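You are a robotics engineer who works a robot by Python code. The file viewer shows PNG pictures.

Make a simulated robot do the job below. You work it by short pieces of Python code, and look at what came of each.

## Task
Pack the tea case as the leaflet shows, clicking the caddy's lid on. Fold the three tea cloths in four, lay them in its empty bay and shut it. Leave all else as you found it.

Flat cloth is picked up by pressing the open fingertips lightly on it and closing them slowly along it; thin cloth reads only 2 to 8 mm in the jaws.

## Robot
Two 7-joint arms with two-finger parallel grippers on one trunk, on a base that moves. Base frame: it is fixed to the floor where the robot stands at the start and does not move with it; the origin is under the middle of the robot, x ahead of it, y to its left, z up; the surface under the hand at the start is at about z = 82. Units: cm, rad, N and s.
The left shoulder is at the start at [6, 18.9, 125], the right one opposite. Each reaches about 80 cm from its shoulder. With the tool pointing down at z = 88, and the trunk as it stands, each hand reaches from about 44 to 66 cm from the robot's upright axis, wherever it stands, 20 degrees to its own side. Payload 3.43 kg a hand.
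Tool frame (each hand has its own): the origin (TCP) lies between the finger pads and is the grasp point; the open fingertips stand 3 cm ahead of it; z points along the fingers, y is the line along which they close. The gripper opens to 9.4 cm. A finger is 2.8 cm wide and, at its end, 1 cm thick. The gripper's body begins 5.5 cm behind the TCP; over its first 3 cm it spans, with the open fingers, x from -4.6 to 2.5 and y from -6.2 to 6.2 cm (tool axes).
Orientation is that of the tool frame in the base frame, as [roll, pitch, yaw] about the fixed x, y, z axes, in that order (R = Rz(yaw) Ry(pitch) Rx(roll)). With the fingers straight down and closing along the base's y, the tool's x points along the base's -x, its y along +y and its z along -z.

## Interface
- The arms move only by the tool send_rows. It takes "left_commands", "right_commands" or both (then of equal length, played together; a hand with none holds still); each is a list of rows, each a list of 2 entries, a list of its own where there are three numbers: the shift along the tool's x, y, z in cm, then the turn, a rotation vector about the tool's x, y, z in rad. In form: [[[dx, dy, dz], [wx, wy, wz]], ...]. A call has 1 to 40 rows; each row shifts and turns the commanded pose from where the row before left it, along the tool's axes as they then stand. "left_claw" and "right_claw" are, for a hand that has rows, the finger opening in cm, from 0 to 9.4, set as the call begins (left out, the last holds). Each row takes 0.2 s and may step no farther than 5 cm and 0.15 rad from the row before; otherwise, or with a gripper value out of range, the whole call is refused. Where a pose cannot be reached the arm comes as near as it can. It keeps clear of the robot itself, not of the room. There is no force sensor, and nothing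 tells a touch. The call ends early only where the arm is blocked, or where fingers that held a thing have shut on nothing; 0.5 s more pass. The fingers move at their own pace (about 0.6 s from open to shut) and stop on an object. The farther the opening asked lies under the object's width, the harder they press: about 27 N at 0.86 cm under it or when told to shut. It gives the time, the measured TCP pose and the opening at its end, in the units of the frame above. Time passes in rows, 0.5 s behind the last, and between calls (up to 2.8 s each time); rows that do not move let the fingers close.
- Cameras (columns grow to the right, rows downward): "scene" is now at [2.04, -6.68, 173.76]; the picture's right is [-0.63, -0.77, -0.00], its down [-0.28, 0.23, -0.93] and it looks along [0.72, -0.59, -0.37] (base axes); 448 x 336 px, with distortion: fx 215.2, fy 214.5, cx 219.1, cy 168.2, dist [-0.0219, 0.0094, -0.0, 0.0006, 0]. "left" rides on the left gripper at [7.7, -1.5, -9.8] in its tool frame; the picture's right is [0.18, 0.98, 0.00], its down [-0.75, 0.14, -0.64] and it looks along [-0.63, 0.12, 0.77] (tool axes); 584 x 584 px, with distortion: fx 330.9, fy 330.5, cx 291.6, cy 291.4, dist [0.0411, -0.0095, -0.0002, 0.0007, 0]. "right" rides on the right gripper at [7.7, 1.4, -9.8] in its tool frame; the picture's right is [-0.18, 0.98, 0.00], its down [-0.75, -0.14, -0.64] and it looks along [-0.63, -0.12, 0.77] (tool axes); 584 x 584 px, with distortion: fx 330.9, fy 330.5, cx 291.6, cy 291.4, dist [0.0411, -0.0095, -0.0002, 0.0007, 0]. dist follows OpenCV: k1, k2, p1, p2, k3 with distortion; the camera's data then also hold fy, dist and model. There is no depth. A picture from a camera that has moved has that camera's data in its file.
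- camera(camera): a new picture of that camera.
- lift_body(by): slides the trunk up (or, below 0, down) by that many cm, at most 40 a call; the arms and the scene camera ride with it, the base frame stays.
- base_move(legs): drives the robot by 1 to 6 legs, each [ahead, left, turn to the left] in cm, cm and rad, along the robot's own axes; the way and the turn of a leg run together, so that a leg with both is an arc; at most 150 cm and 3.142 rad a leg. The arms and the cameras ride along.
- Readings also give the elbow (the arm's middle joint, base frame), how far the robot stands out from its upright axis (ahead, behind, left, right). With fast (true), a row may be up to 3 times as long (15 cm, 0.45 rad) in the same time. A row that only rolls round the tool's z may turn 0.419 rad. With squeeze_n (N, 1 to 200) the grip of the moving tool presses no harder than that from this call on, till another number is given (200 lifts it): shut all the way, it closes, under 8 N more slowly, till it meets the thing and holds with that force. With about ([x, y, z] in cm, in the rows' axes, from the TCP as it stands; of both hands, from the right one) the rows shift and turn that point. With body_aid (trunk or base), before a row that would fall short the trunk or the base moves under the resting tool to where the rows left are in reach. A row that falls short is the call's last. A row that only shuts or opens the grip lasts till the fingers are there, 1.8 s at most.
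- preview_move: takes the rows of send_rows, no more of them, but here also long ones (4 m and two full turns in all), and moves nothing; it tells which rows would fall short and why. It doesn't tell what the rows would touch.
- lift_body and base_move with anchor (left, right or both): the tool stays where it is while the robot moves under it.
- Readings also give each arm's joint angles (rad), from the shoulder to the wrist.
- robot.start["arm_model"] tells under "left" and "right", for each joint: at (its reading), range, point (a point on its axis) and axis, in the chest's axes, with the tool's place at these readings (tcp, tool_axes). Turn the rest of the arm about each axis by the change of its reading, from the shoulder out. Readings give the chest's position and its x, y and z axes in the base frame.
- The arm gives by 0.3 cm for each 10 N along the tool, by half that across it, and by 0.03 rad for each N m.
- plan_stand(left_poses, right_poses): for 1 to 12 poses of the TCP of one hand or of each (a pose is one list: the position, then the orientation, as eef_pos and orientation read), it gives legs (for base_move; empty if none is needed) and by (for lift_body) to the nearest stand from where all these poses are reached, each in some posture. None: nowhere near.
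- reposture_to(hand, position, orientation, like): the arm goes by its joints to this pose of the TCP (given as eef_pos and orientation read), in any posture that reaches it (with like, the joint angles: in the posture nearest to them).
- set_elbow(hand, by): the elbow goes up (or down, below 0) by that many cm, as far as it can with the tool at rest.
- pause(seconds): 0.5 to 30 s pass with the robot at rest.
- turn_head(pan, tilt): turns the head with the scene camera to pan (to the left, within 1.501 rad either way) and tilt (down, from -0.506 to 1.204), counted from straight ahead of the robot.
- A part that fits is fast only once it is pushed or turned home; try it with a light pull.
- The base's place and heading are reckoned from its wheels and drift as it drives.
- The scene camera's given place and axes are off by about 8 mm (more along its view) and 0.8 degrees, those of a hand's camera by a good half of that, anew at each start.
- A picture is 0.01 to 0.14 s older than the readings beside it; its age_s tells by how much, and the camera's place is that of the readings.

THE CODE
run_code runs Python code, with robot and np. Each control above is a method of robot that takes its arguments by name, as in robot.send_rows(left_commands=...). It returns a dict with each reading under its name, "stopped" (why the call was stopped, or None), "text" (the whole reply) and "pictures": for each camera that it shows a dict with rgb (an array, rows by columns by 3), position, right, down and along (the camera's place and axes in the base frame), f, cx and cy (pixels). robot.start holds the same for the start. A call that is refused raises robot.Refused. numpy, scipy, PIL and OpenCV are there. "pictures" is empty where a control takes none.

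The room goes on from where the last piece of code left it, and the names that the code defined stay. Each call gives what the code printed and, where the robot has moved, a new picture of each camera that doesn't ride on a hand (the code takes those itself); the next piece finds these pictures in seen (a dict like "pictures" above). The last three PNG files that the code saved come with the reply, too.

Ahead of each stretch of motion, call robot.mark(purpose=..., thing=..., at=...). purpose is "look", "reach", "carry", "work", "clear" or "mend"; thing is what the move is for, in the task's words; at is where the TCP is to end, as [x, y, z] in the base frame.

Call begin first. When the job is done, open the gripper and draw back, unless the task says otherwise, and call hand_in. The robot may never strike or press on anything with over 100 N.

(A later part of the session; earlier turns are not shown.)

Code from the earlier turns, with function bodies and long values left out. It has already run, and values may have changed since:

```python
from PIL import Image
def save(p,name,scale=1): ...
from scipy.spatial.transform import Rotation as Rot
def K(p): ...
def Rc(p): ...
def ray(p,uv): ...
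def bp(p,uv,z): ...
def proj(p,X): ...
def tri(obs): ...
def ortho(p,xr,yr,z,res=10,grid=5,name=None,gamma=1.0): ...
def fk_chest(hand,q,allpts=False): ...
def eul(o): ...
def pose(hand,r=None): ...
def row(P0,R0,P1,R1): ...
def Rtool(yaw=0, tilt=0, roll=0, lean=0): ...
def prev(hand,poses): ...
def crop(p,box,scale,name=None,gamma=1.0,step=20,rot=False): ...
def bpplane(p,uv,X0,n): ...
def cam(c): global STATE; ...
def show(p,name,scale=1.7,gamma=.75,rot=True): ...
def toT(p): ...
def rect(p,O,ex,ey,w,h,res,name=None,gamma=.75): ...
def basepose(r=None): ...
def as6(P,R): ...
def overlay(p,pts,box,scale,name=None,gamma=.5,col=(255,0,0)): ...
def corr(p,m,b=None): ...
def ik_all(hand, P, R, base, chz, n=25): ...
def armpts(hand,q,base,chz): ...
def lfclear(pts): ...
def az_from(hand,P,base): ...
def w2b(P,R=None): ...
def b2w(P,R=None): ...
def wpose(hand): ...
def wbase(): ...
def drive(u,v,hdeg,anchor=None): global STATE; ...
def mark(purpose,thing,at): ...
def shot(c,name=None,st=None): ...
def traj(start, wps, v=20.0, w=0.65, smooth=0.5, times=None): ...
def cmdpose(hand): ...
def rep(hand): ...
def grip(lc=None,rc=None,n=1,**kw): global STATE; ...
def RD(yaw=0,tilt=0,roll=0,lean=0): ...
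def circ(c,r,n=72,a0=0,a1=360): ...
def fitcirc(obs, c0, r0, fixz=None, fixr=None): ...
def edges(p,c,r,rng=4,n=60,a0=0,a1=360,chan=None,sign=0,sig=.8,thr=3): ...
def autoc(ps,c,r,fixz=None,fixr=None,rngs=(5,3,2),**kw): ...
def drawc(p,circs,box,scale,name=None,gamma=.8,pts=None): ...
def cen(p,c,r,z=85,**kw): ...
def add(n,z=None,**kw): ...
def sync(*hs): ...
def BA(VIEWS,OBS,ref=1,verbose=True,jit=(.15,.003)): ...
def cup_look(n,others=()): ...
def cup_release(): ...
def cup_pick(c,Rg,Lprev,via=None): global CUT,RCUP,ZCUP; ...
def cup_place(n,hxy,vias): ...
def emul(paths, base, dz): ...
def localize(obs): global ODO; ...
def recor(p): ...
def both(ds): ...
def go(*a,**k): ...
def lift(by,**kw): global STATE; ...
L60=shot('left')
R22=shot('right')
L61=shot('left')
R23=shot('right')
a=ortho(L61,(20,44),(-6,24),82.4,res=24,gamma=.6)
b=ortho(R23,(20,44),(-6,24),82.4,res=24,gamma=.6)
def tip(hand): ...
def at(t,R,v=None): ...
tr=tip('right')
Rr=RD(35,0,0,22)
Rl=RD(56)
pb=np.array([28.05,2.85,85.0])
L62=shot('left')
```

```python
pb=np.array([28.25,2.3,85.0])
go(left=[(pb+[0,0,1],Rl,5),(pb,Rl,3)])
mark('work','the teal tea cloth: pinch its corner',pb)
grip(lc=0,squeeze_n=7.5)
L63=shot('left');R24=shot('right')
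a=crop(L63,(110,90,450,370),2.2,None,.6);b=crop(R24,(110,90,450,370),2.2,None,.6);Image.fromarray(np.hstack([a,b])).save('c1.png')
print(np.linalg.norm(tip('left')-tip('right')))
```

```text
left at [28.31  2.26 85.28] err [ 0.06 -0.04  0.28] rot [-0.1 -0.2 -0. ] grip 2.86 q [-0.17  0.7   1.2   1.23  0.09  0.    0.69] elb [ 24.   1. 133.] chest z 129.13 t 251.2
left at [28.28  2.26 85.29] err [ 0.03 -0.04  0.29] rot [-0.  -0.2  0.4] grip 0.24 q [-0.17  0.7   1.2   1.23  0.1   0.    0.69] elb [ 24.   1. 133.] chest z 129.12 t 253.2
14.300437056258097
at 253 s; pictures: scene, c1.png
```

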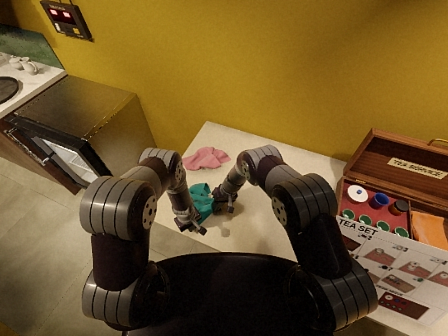

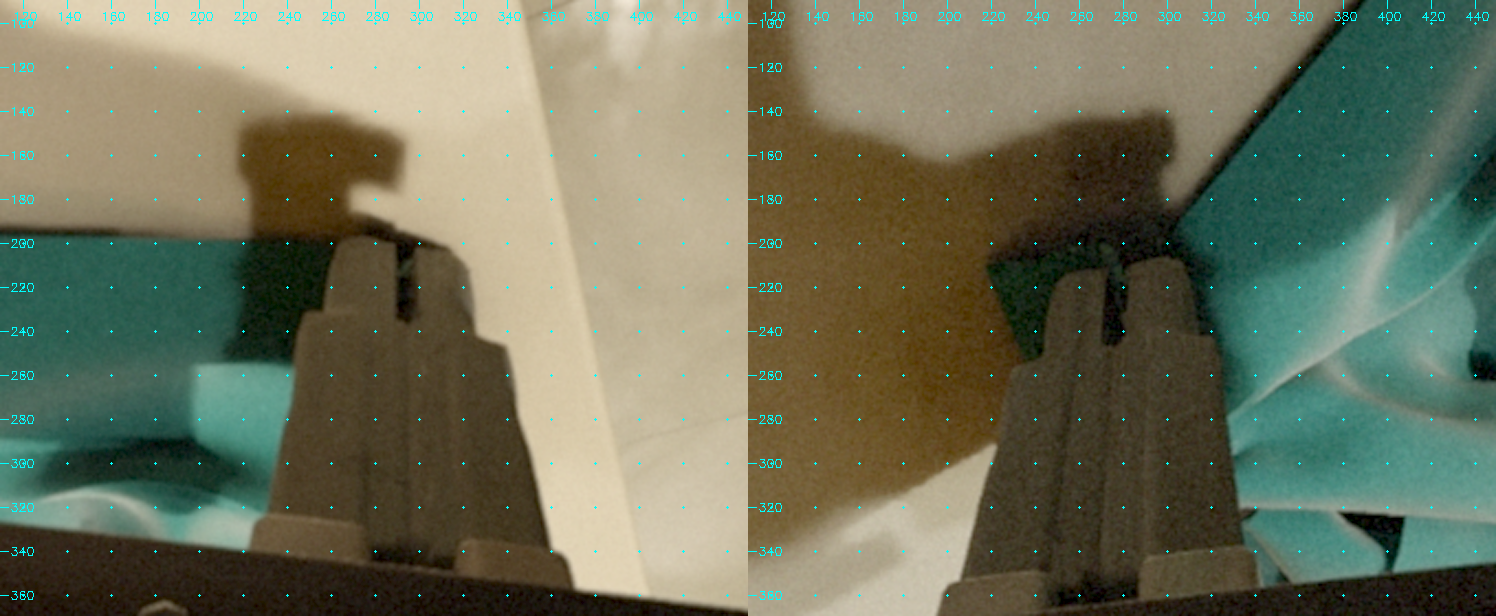

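```python
def edge(c,ang,sp,z,tilt=0,ll=-10,lr=14,yl=0,yr=0,v=None):
    # two tips about centre c; ang = heading of the edge's normal (deg)
    n=np.array([-np.sin(np.radians(ang)),np.cos(np.radians(ang)),0]);c=np.array([c[0],c[1],z],float)
    return at(c+n*sp/2,RD(ang+yl,tilt,0,ll),v),at(c-n*sp/2,RD(ang+yr,tilt,0,lr),v)
def go2(seq,**kw): return go(left=[s[0] for s in seq],right=[s[1] for s in seq],**kw)
print(tip('left'),tip('right'))
SP=14.3
seq=[edge((35.5,-1.5),60,SP,90,0,-2,20,-5,-20,12),edge((42,-8),35,SP,104,10,-8,16,-2,-8,16),edge((52,-17),5,SP,117,22,-12,14,0,0,16),edge((60,-19),0,SP,119,28,-12,14,0,0,14)]
mark('work','the teal tea cloth: shake it out',seq[-1][0][0])
go2(seq,lc=0,rc=0,squeeze_n=20,pre=1)
L64=shot('left');R25=shot('right');S19=shot('scene')
a=crop(L64,(0,0,584,400),1.3,None,.6);b=crop(R25,(0,0,584,400),1.3,None,.6);Image.fromarray(np.hstack([a,b])).save('c1.png');crop(S19,(180,80,360,260),6,'s.png',.8);
```

```text
[28.25  2.3  82.  ] [41.  -4.  83.5]
left at [ 58.52 -11.11 121.68] err [-0.08  0.18  0.09] rot [-0.2 -0.2  0.3] grip 0.26 q [-0.45  0.39  0.77  0.84  0.24  0.65 -0.01] elb [ 23.  -5. 147.] chest z 129.43 t 258.8
right at [ 58.58 -26.91 121.6 ] err [-0.01 -0.12  0.03] rot [ 0.4 -0.1  0. ] grip 0.26 q [ 0.16  0.1   0.52  1.75  0.47  0.27 -0.15] elb [ 28. -36. 156.] chest z 129.43 t 258.8
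at 260 s; pictures: scene, c1.png, s.png
```

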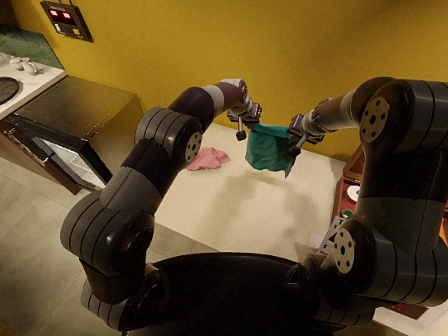

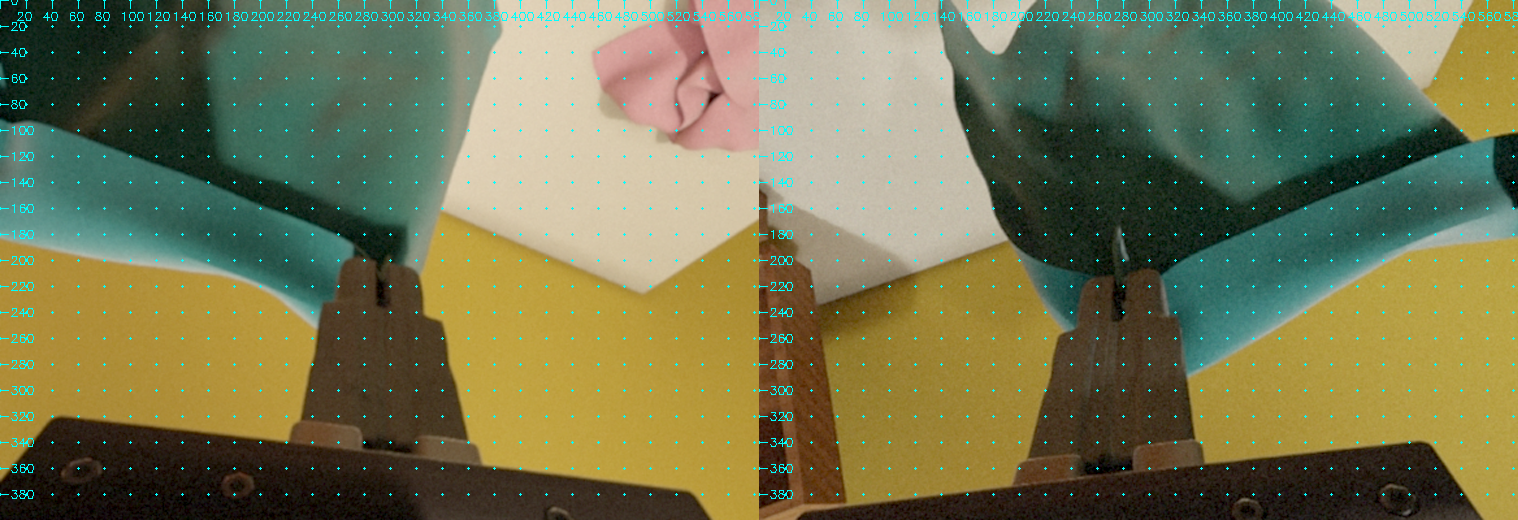

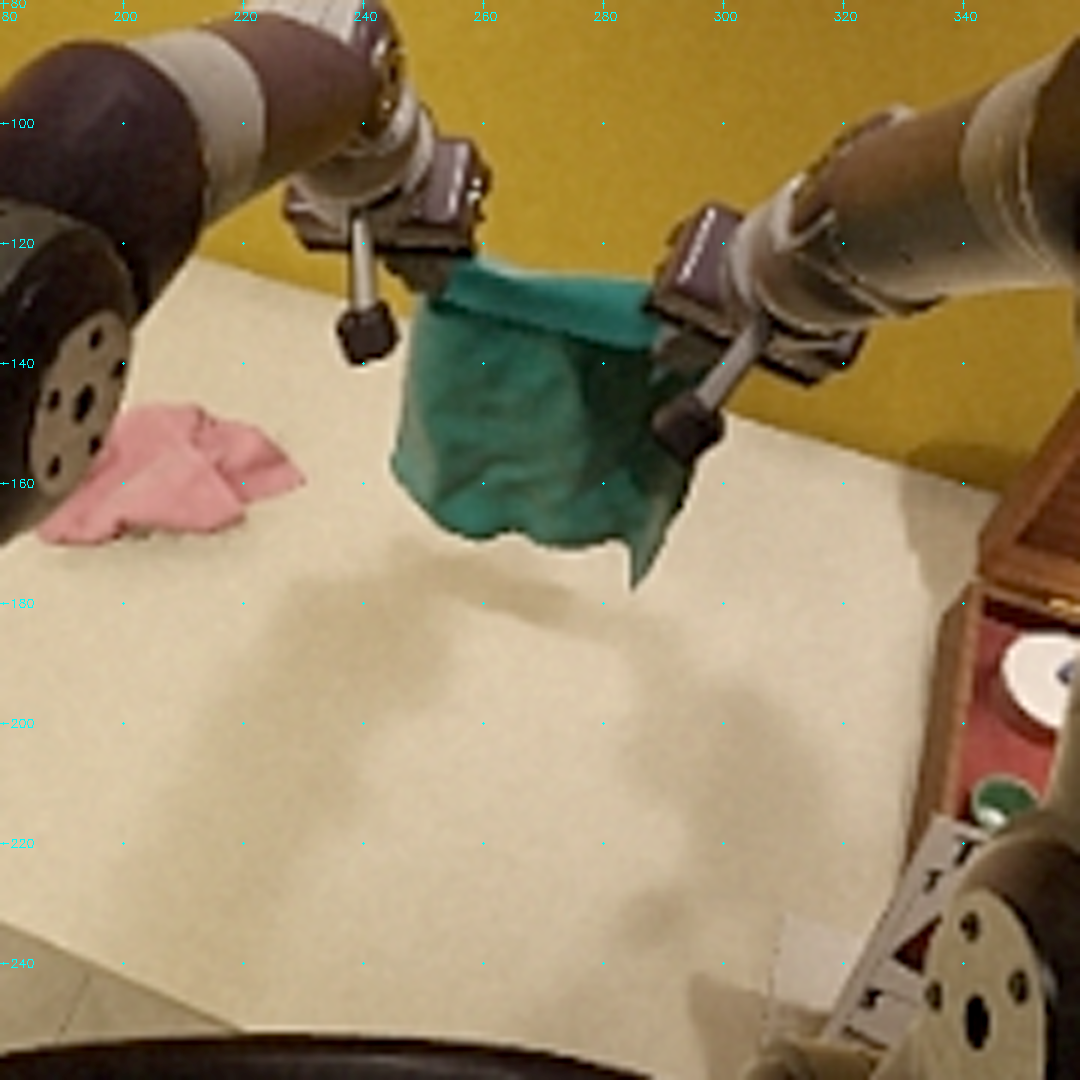

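```python
for u in (58,61,64):
    print(u,bpplane(S19,[(285.3,178),(270,170.5),(256,169),(245,157)],[u,0,0],np.array([1.,0,0])).round(1).tolist())
print(tri([(S19,(283,169.5)),(R25,(183,41))]))
print(tri([(S19,(245,157)),(L64,(386,25))]))
crop(S19,(230,110,320,190),12,'s.png',.6,step=10);
```

```text
58 [[58.0, -29.5, 96.6], [58.0, -22.6, 98.7], [58.0, -16.8, 96.9], [58.0, -11.3, 102.8]]
61 [[61.0, -29.9, 92.4], [61.0, -22.6, 94.6], [61.0, -16.5, 92.7], [61.0, -10.7, 99.0]]
64 [[64.0, -30.3, 88.2], [64.0, -22.6, 90.5], [64.0, -16.2, 88.5], [64.0, -10.1, 95.1]]
(array([ 66.83021608, -28.07295727,  90.31796175]), [0.1988123950545242, 0.9939340269721478])
(array([64.5149294 , -9.98344446, 94.43335538]), [0.07978225279960939, 0.5046508098067002])
at 260 s; pictures: s.png
```

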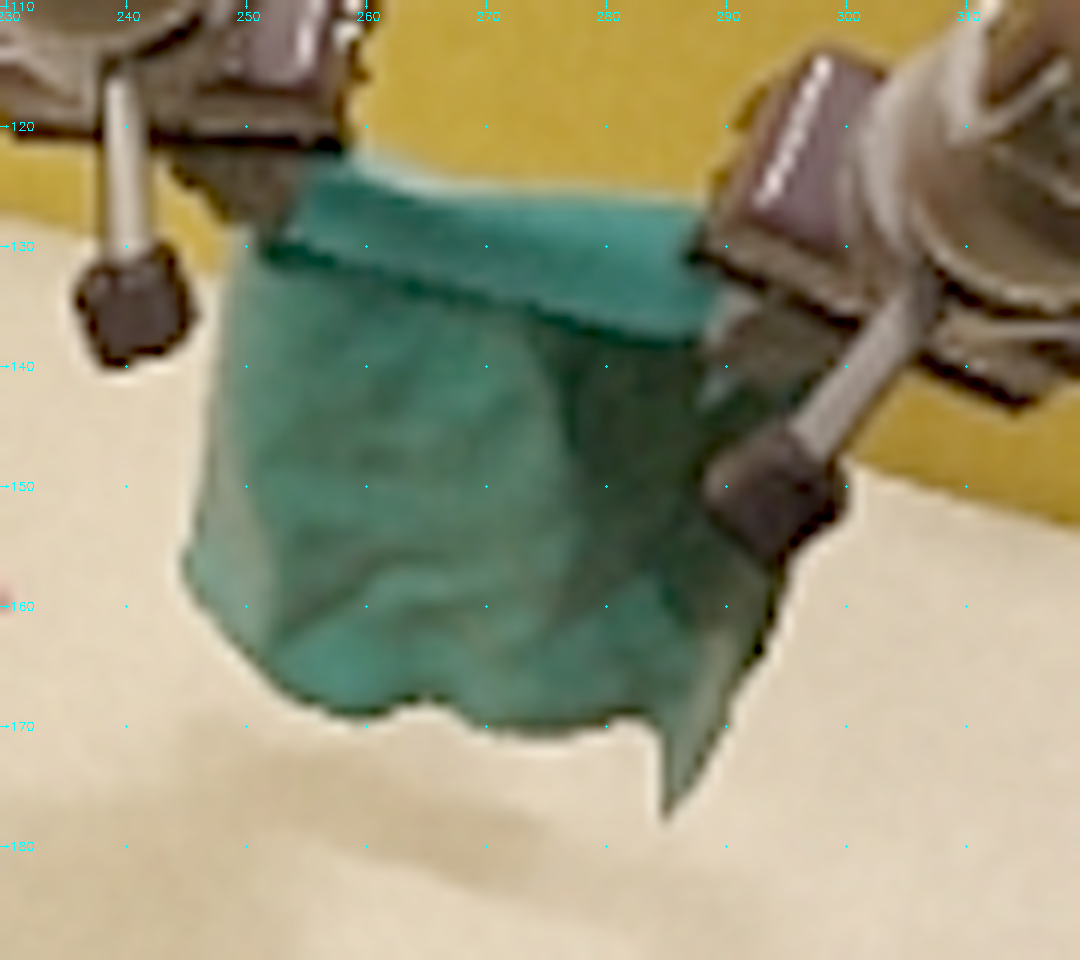

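```python
def lay(u0,v0,z0,tilt0,uend,ang=0,last=(-4,5),zend=82.7):
    L=u0-uend;H=z0-zend;out=[edge((u0,v0),ang,SP,z0+.5,tilt0,-12,14,v=10)]
    for fd,fl in ((.035,.16),(.18,.41),(.43,.66),(.72,.865),(.9,.96),(1,1)):
        ll=-12+(last[0]+12)*fd;lr=14+(last[1]-14)*fd
        out.append(edge((u0-L*fl,v0),ang,SP,z0-H*fd,tilt0*max(0,1-fl*1.25),ll,lr,v=11 if fd<1 else 6))
    return out
seq=lay(60,-19,111,28,28.6,last=(0,0))
go2(seq,dry=True)
seq=lay(60,-19,111,28,28.6,last=(-5,5))
go2(seq,dry=True)
```

```text
PREVIEW 27 rows: right hand would fall short: row 27 (row 27: joint 3, 5 at its end (1 is at the shoulder); short by 0.4 cm and 0.035 rad; another posture of the arm reaches the last pose; with body_aid the robot looks for a place from which the rows are in reach)
PREVIEW 27 rows: every row is in reach
at 260 s; pictures: scene
```

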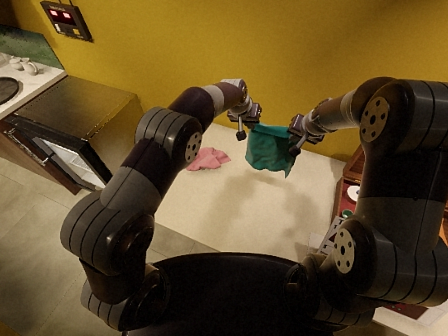

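```python
def Rrad(hand,P,yaw,tilt):
    az,_=az_from(hand,P,wbase());ax=np.array([np.sin(az),-np.cos(az),0])
    return Rot.from_rotvec(ax*np.radians(tilt)).as_matrix()@RD(yaw)
def edgeR(c,ang,sp,z,tl,tr,v=None,yl=0,yr=0):
    n=np.array([-np.sin(np.radians(ang)),np.cos(np.radians(ang)),0]);c=np.array([c[0],c[1],z],float)
    a,b=c+n*sp/2,c-n*sp/2
    return at(a,Rrad('left',a,ang+yl,tl),v),at(b,Rrad('right',b,ang+yr,tr),v)
def lay(c0,z0,tl,tr,L,ang=0,zend=82.7,sp=None):
    sp=sp or SP;H=z0-zend;f=np.array([np.cos(np.radians(ang)),np.sin(np.radians(ang))]);c0=np.array(c0,float)
    out=[edgeR(c0,ang,sp,z0+.5,tl,tr,v=10)]
    for fd,fl in ((.035,.16),(.18,.41),(.43,.66),(.72,.865),(.9,.96),(1,1)):
        k=max(0,1-fl*1.4);out.append(edgeR(c0-f*L*fl,ang,sp,z0-H*fd,tl*k,tr*k,v=11 if fd<1 else 6))
    return out
seq=lay((60,-19),111,28,26,31.2)
mark('work','the teal tea cloth: lay it flat',seq[-1][0][0])
go2(seq)
L65=shot('left');R26=shot('right');S20=shot('scene')
a=ortho(L65,(20,66),(-40,2),82.4,res=16,gamma=.6);b=ortho(S20,(20,66),(-40,2),82.4,res=16,gamma=.6)
Image.fromarray(np.hstack([a,b])).save('c2.png')
a=crop(L65,(0,0,584,400),1.3,None,.6);b=crop(R26,(0,0,584,400),1.3,None,.6);Image.fromarray(np.hstack([a,b])).save('c1.png')
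```

```text
left at [ 28.89 -11.82  85.7 ] err [0.09 0.03 0.  ] rot [ 0.  -0.1  0.2] grip 0.26 q [-0.66  0.65  1.29  1.1  -0.01  0.09  0.31] elb [ 23. -10. 133.] chest z 129.17 t 266.2
right at [ 28.95 -26.18  85.65] err [ 0.15 -0.03 -0.05] rot [ 0.3 -0.2 -0.2] grip 0.26 q [-0.34  0.92  0.86  1.81 -0.   -0.45  0.71] elb [ 35. -21. 132.] chest z 129.17 t 266.2
at 266 s; pictures: scene, c2.png, c1.png
```

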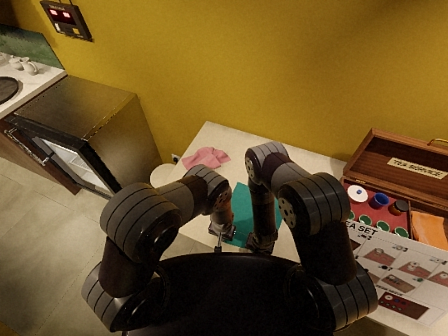

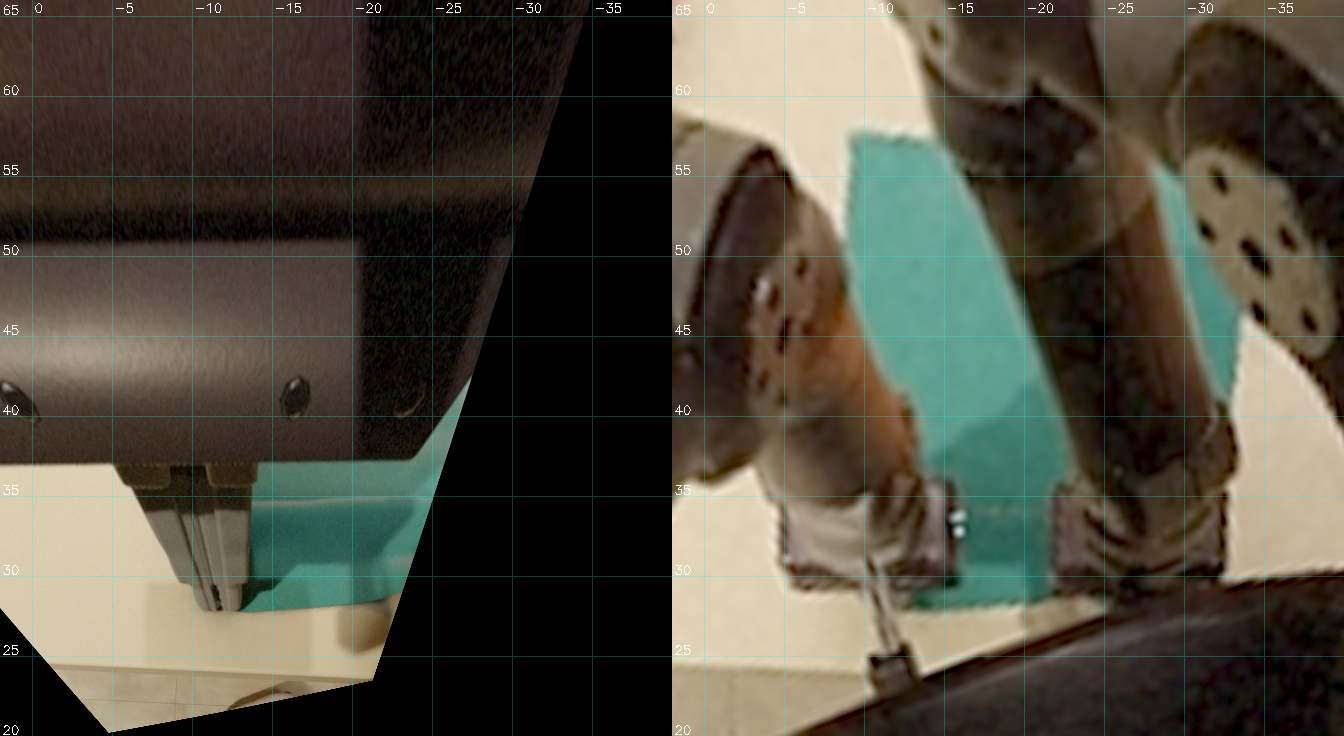

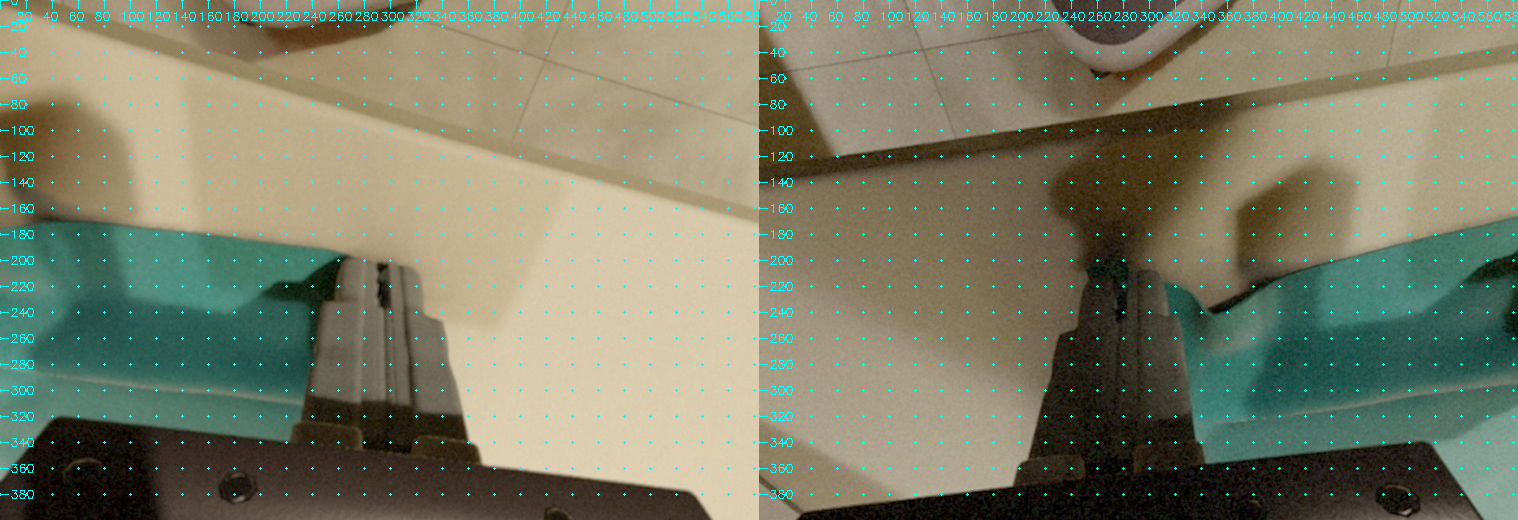

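```python
pl=cmdpose('left')[0];pr=cmdpose('right')[0];R0=RD(0)
pl[2]=pr[2]=85.1
mark('work','the teal tea cloth: smooth its corners',pl+[-2,1.5,0])
go(left=[(pl,R0,3)],right=[(pr,R0,3)],smooth=.2)
go(left=[(pl+[-.3,1.3,0],R0,4),(pl+[-2.1,1.7,0],R0,4)],right=[(pr+[-.3,-1.9,0],R0,4),(pr+[-2.1,-2.3,0],R0,4)],lc=3.0,rc=4.2,smooth=.2)
L66=shot('left');R27=shot('right');S21=shot('scene')
a=ortho(L66,(20,66),(-40,2),82.4,res=16,gamma=.6);b=ortho(S21,(20,66),(-40,2),82.4,res=16,gamma=.6)
Image.fromarray(np.hstack([a,b])).save('c2.png')
a=crop(L66,(0,0,584,400),1.3,None,.6);b=crop(R27,(0,0,584,400),1.3,None,.6);Image.fromarray(np.hstack([a,b])).save('c1.png')
```

```text
left at [ 28.98 -11.81  85.31] err [0.18 0.04 0.21] rot [-0.  -0.2  0.1] grip 0.26 q [-0.66  0.67  1.28  1.09 -0.01  0.09  0.3 ] elb [ 23. -10. 132.] chest z 129.21 t 267.1
right at [ 28.85 -26.13  85.26] err [0.05 0.02 0.16] rot [ 0.2 -0.3 -0.2] grip 0.26 q [-0.34  0.94  0.86  1.79  0.   -0.45  0.71] elb [ 35. -21. 132.] chest z 129.21 t 267.1
left at [ 26.93 -10.18  85.27] err [ 0.23 -0.03  0.17] rot [-0.1 -0.3  0.1] grip 2.93 q [-0.62  0.58  1.41  1.08 -0.01  0.05  0.27] elb [ 22.  -9. 133.] chest z 129.05 t 268.5
right at [ 26.91 -28.38  85.22] err [0.21 0.07 0.12] rot [-0.  -0.5 -0.2] grip 4.16 q [-0.32  0.93  0.92  1.83  0.01 -0.55  0.68] elb [ 35. -21. 131.] chest z 129.05 t 268.5
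at 269 s; pictures: scene, c2.png, c1.png
```

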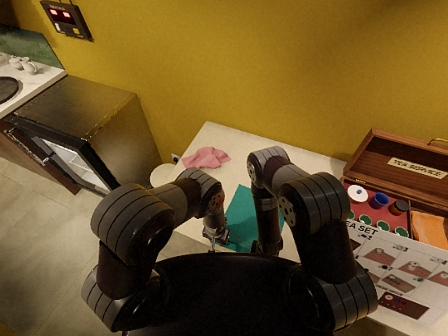

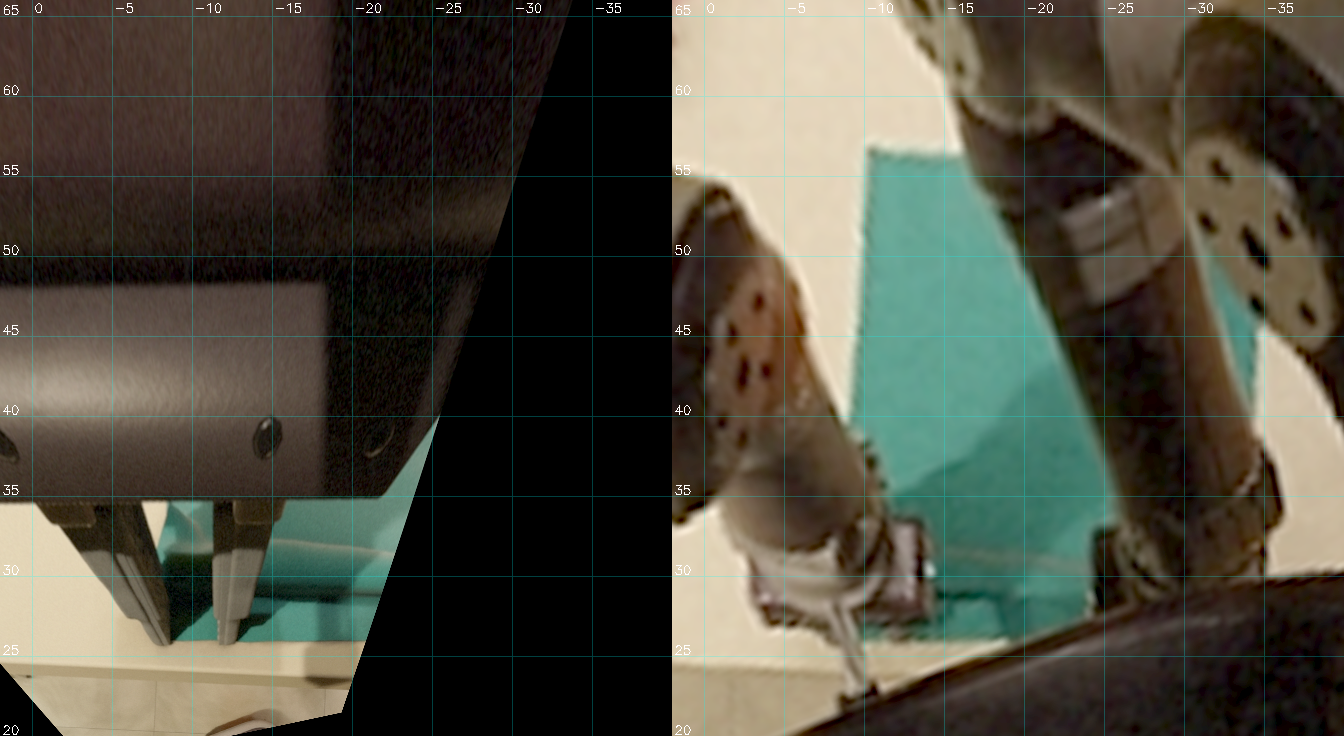

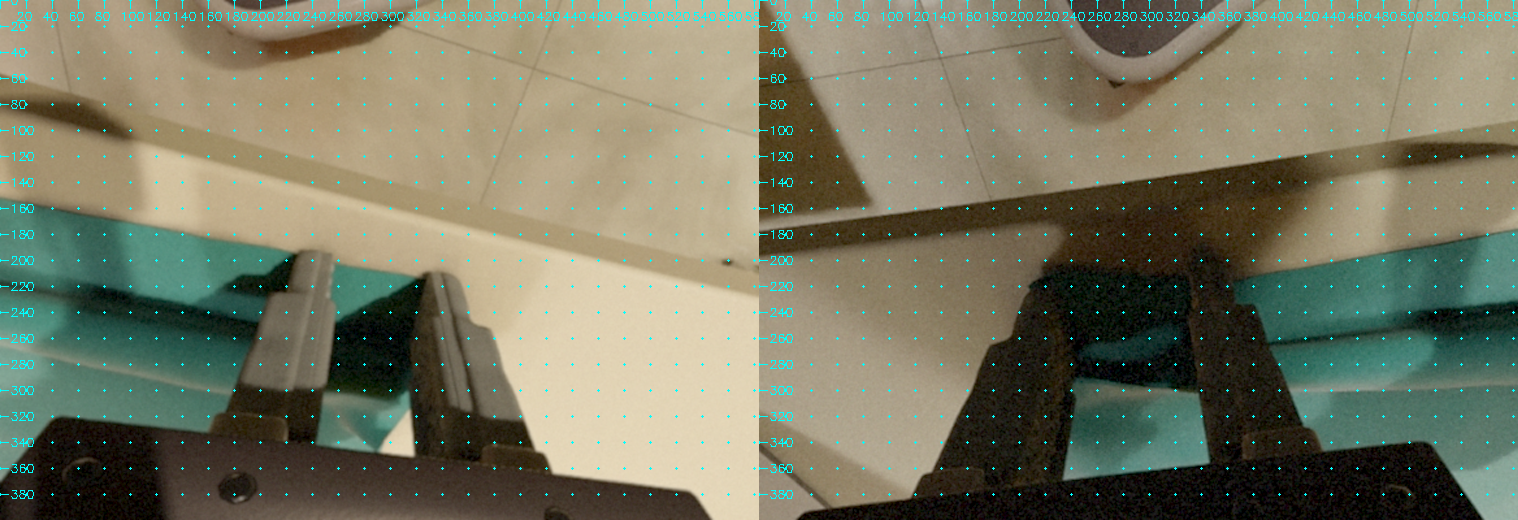

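```python
pl=cmdpose('left')[0];pr=cmdpose('right')[0]
mark('reach','the teal tea cloth',[28,-19,95])
go(left=[(pl+[0,0,6],R0,10),([27,-12,96],RD(-2)),([27,-19,96],RD(-4))],right=[(pr+[0,0,6],R0,10),([42,-27,97],RD(-2)),([54,-23,96],RD(-4))],lc=4.5,rc=4.5)
L67=shot('left');R28=shot('right');S22=shot('scene')
a=ortho(L67,(20,62),(-40,-2),82.4,res=19,gamma=.6);b=ortho(R28,(20,62),(-40,-2),82.4,res=19,gamma=.6)
Image.fromarray(np.hstack([a,b])).save('c2.png')
show(L67,'l.png',2,.6)
```

```text
left at [ 27.14 -18.99  96.04] err [0.14 0.01 0.04] rot [ 0.3 -0.3  0.5] grip 4.53 q [-0.91  0.24  1.29  1.34 -0.03  0.27  0.51] elb [ 18. -14. 142.] chest z 129.05 t 271.6
right at [ 54.1  -23.05  96.07] err [ 0.1  -0.05  0.07] rot [ 0.5 -0.1  0.2] grip 4.47 q [-0.    0.91  0.36  1.48  0.02  0.39  0.42] elb [ 41. -28. 140.] chest z 129.05 t 271.6
at 272 s; pictures: scene, c2.png, l.png
```

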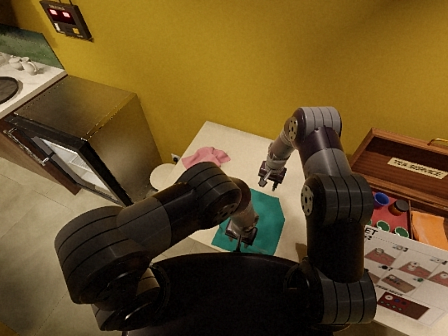

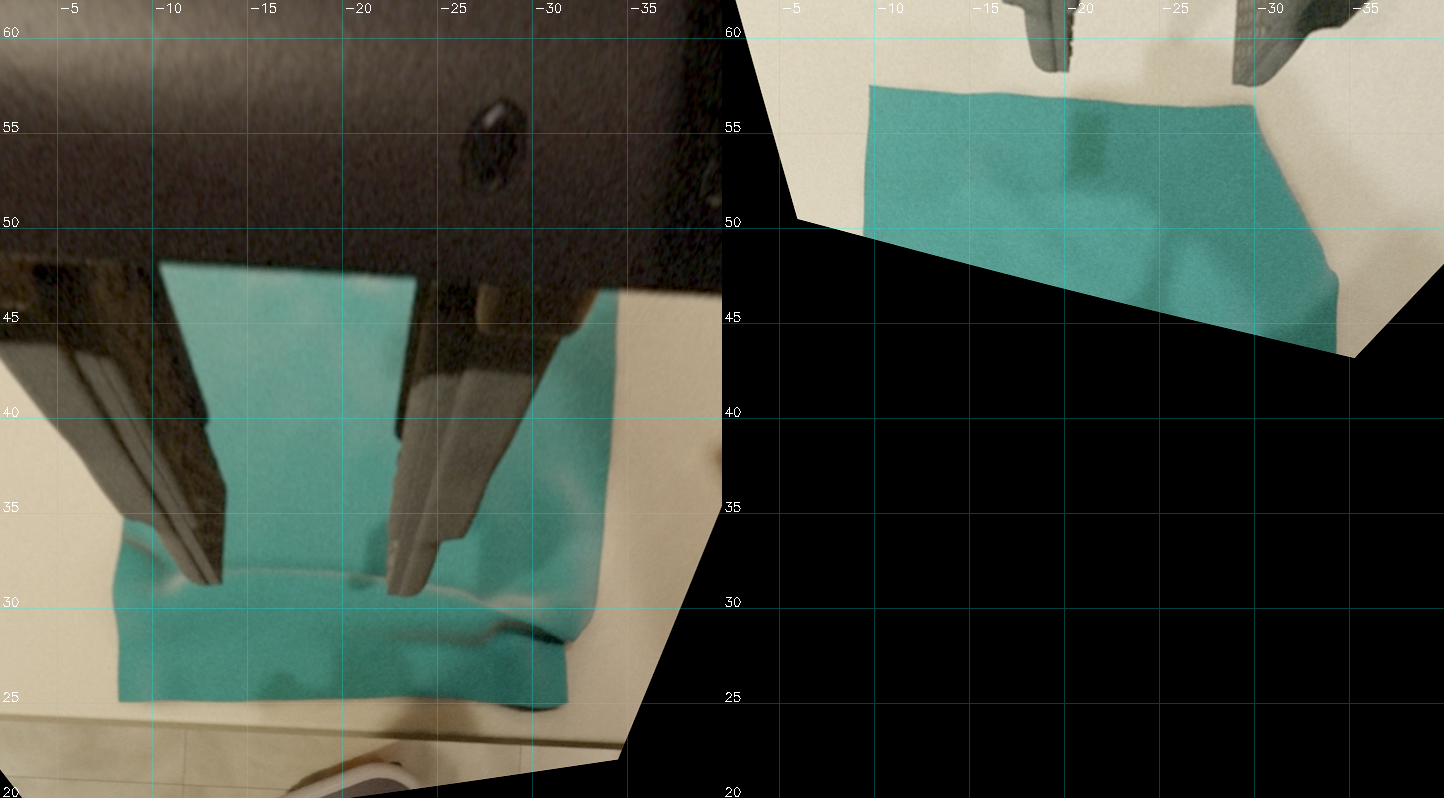

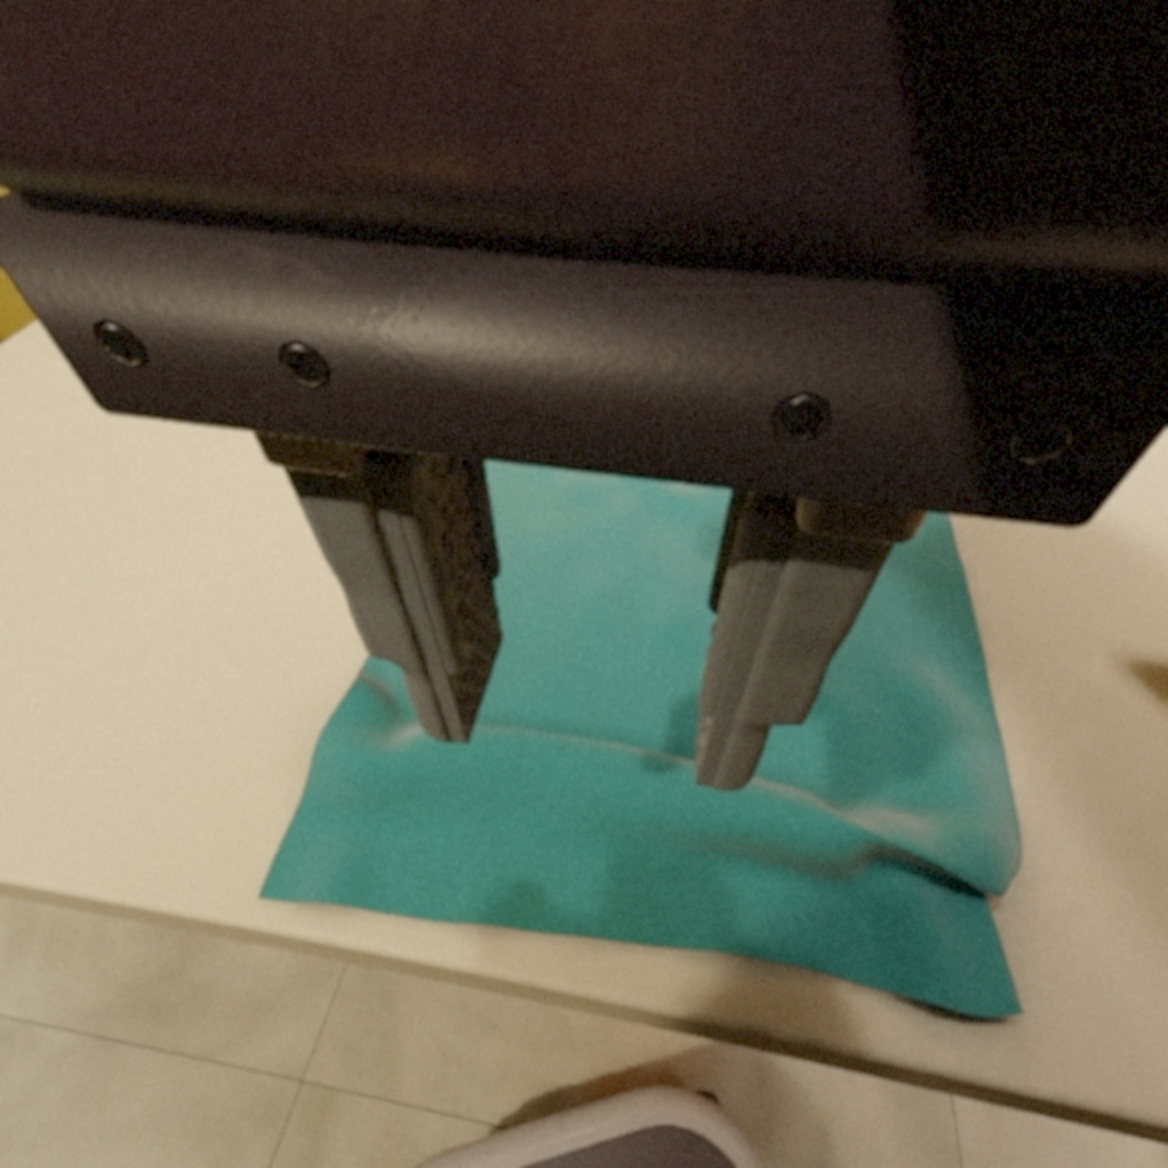

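```python
sync();Rf=RD(-4.3)
pl=np.array([27.9,-20.3,85.02]);pr=np.array([54.0,-22.3,85.0])
mark('reach','the teal tea cloth',pl)
go(left=[(pl+[0,0,1.8],Rf,10),(pl,Rf,3),(pl+[-.2,0,0],Rf,1),(pl+[-.3,0,0],Rf,2)],right=[(pr+[0,0,1.8],Rf,10),(pr,Rf,3),(pr+[.2,0,0],Rf,1),(pr+[1.3,-.1,0],Rf,2)],lc=4.5,rc=4.5)
L68=shot('left');R29=shot('right')
mark('work','the teal tea cloth: pinch',pl)
grip(lc=0,rc=0,squeeze_n=7.5)
L69=shot('left');R30=shot('right')
a=ortho(L68,(20,42),(-40,-2),82.4,res=19,gamma=.6);b=ortho(R29,(44,66),(-40,-2),82.4,res=19,gamma=.6)
c=ortho(L69,(20,42),(-40,-2),82.4,res=19,gamma=.6);d=ortho(R30,(44,66),(-40,-2),82.4,res=19,gamma=.6)
Image.fromarray(np.vstack([np.hstack([b,d]),np.hstack([a,c])])).save('c2.png')
```

```text
left at [ 27.73 -20.38  85.25] err [ 0.13 -0.08  0.23] rot [-0.1 -0.1 -0.3] grip 4.51 q [-0.93  0.69  1.28  0.99  0.01  0.18  0.48] elb [ 21. -16. 132.] chest z 128.76 t 274.8
right at [ 55.3  -22.43  85.26] err [-0.   -0.03  0.26] rot [ 0.1 -0.2  0. ] grip 4.47 q [-0.01  1.29  0.27  1.23  0.    0.35  0.45] elb [ 43. -27. 130.] chest z 128.76 t 274.8
left at [ 27.62 -20.35  85.25] err [ 0.02 -0.05  0.23] rot [-0.2  0.2 -0.3] grip 1.17 q [-0.93  0.69  1.28  0.99  0.02  0.18  0.46] elb [ 21. -16. 132.] chest z 128.76 t 277.9
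right at [ 55.44 -22.33  85.28] err [0.14 0.07 0.28] rot [ 0.  -0.1 -0.1] grip 0.29 q [-0.01  1.3   0.26  1.22 -0.01  0.36  0.46] elb [ 43. -27. 130.] chest z 128.76 t 277.9
at 278 s; pictures: scene, c2.png
```

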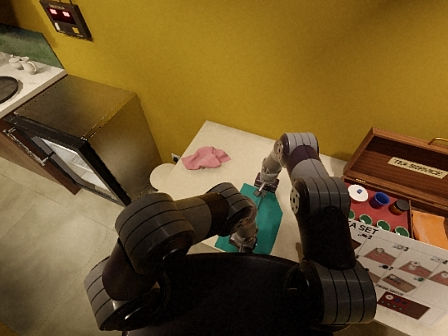

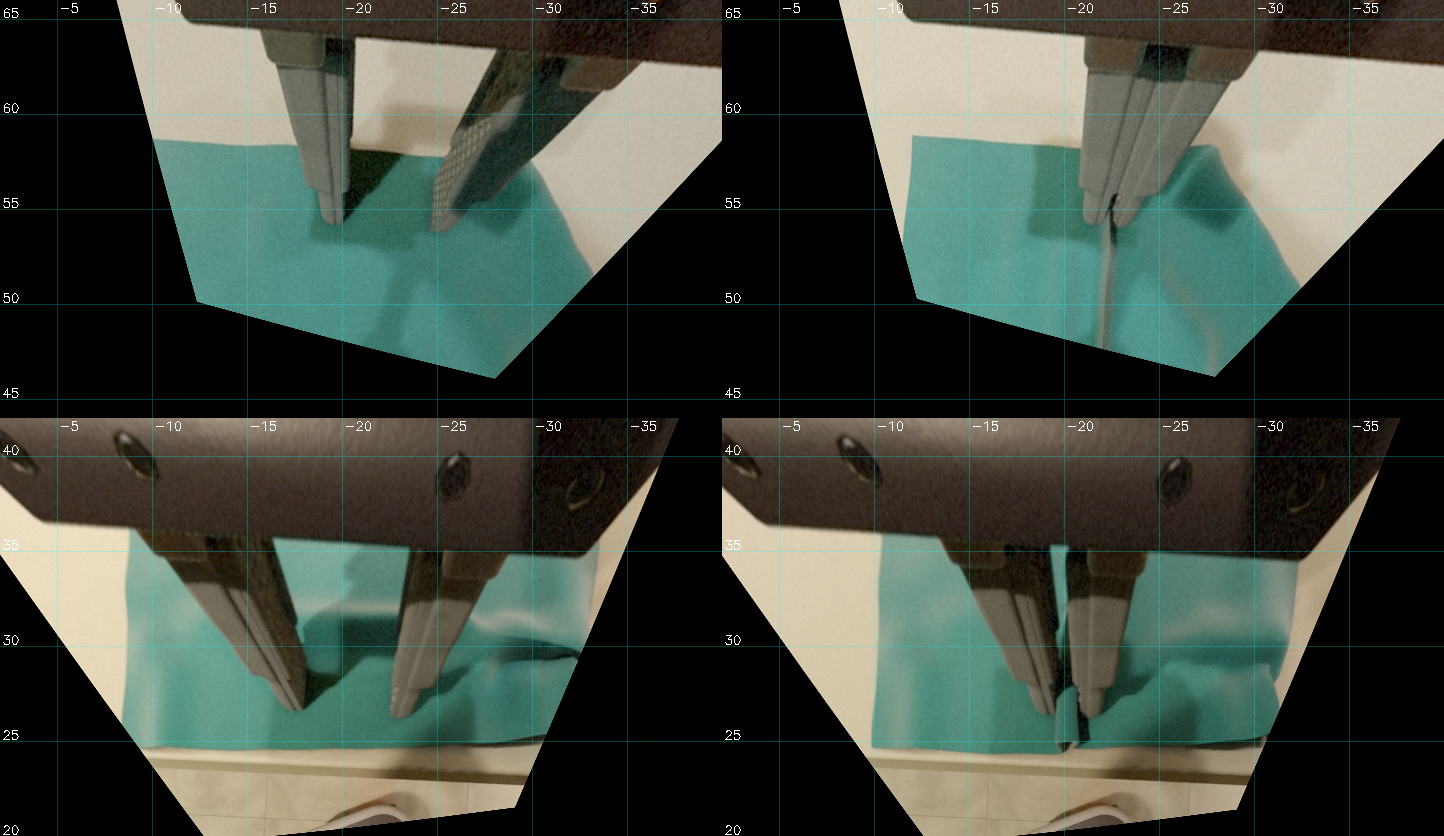

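```python
import inspect
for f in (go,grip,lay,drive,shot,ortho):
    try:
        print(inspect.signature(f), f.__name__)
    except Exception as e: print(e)
for h in ('left','right'):
    print(h, cmdpose(h), wpose(h)[0])
print(wbase())
s=shot('scene'); show(s,'s.png',2)
a=shot('left'); show(a,'l.png',1); b=shot('right'); show(b,'r.png',1)
```

```text
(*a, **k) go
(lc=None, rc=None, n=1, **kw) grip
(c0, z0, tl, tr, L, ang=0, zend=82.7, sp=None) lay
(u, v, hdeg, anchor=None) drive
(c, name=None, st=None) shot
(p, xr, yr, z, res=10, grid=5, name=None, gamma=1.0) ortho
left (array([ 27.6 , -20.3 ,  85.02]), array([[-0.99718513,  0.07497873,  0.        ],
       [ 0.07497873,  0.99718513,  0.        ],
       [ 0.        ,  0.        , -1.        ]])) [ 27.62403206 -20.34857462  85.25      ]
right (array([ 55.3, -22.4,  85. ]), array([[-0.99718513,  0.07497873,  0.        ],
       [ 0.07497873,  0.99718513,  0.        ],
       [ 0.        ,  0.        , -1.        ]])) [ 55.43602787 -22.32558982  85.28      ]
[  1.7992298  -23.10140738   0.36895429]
at 278 s; pictures: s.png, l.png, r.png
```

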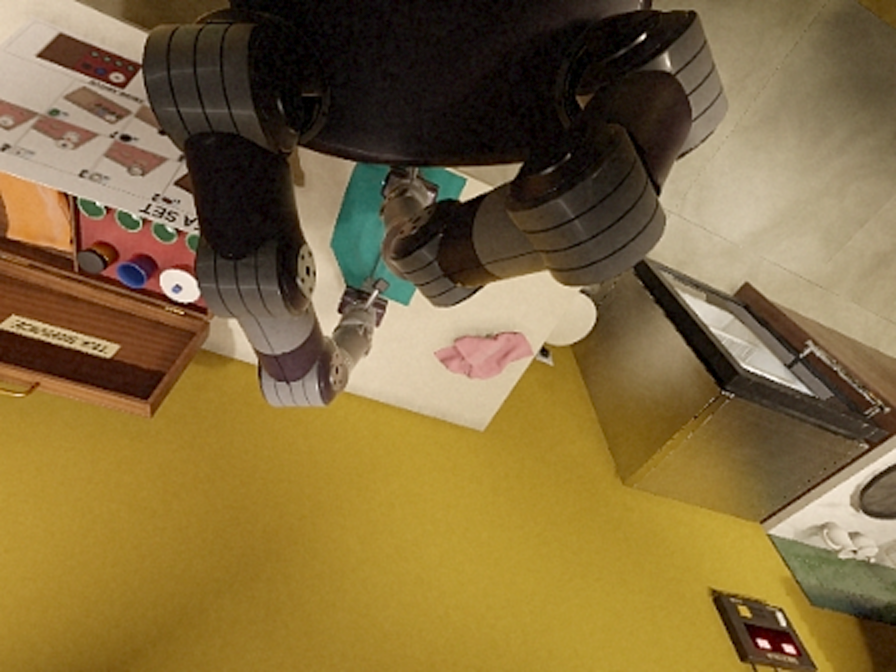

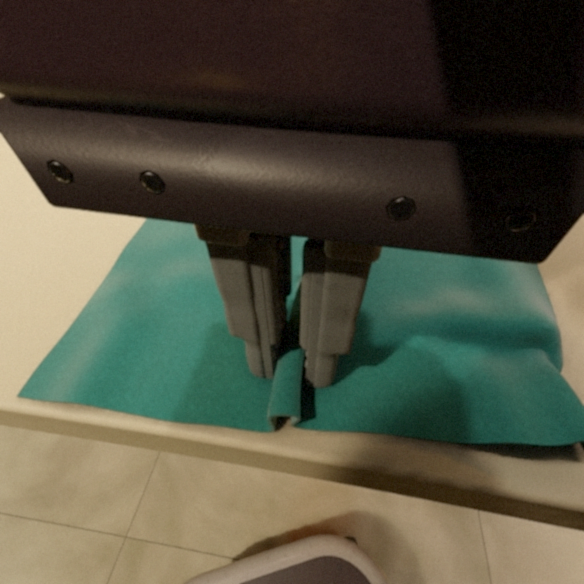

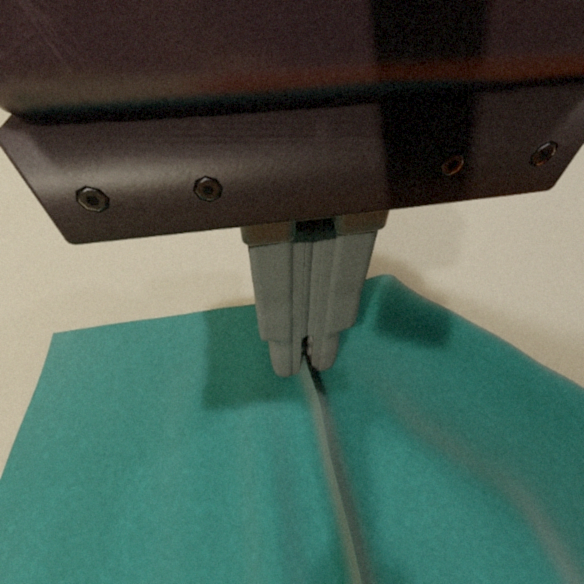

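```python
Rf=RD(-4.3)
cl=cmdpose('left')[0].copy(); cr=cmdpose('right')[0].copy()
d=np.array([8,-0.6,13.8])
mark('work','teal tea cloth: lift its middle line for the first fold',cr+d)
r=go(left=[(cl+np.array([1.5,-0.1,5]),Rf),(cl+d,Rf)],right=[(cr+np.array([1.5,-0.1,5]),Rf),(cr+d,Rf)],lc=0,rc=0,v=9,pre=2,squeeze_n=20)
rep('left');rep('right')
s=shot('scene'); crop(s,(120,150,340,336),4,'s.png')
a=shot('left'); show(a,'l.png',1); b=shot('right'); show(b,'r.png',1)
```

```text
left at [ 35.58 -20.9   98.74] err [-0.02 -0.   -0.08] rot [-0.1  0.2 -0.3] grip 1.08 q [-0.84  0.4   1.1   1.12  0.    0.52  0.38] elb [ 21. -13. 141.] chest z 128.74 t 281.4
right at [ 63.33 -23.01  98.72] err [ 0.03 -0.01 -0.08] rot [-0.2  0.2 -0.1] grip 0.26 q [ 0.06  1.13  0.12  1.16 -0.    0.74  0.39] elb [ 43. -29. 137.] chest z 128.74 t 281.4
left at [ 35.58 -20.9   98.74] err [-0.02 -0.   -0.08] rot [-0.1  0.2 -0.3] grip 1.08 q [-0.84  0.4   1.1   1.12  0.    0.52  0.38] elb [ 21. -13. 141.] chest z 128.74 t 281.4
right at [ 63.33 -23.01  98.72] err [ 0.03 -0.01 -0.08] rot [-0.2  0.2 -0.1] grip 0.26 q [ 0.06  1.13  0.12  1.16 -0.    0.74  0.39] elb [ 43. -29. 137.] chest z 128.74 t 281.4
at 283 s; pictures: scene, s.png, l.png, r.png
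```

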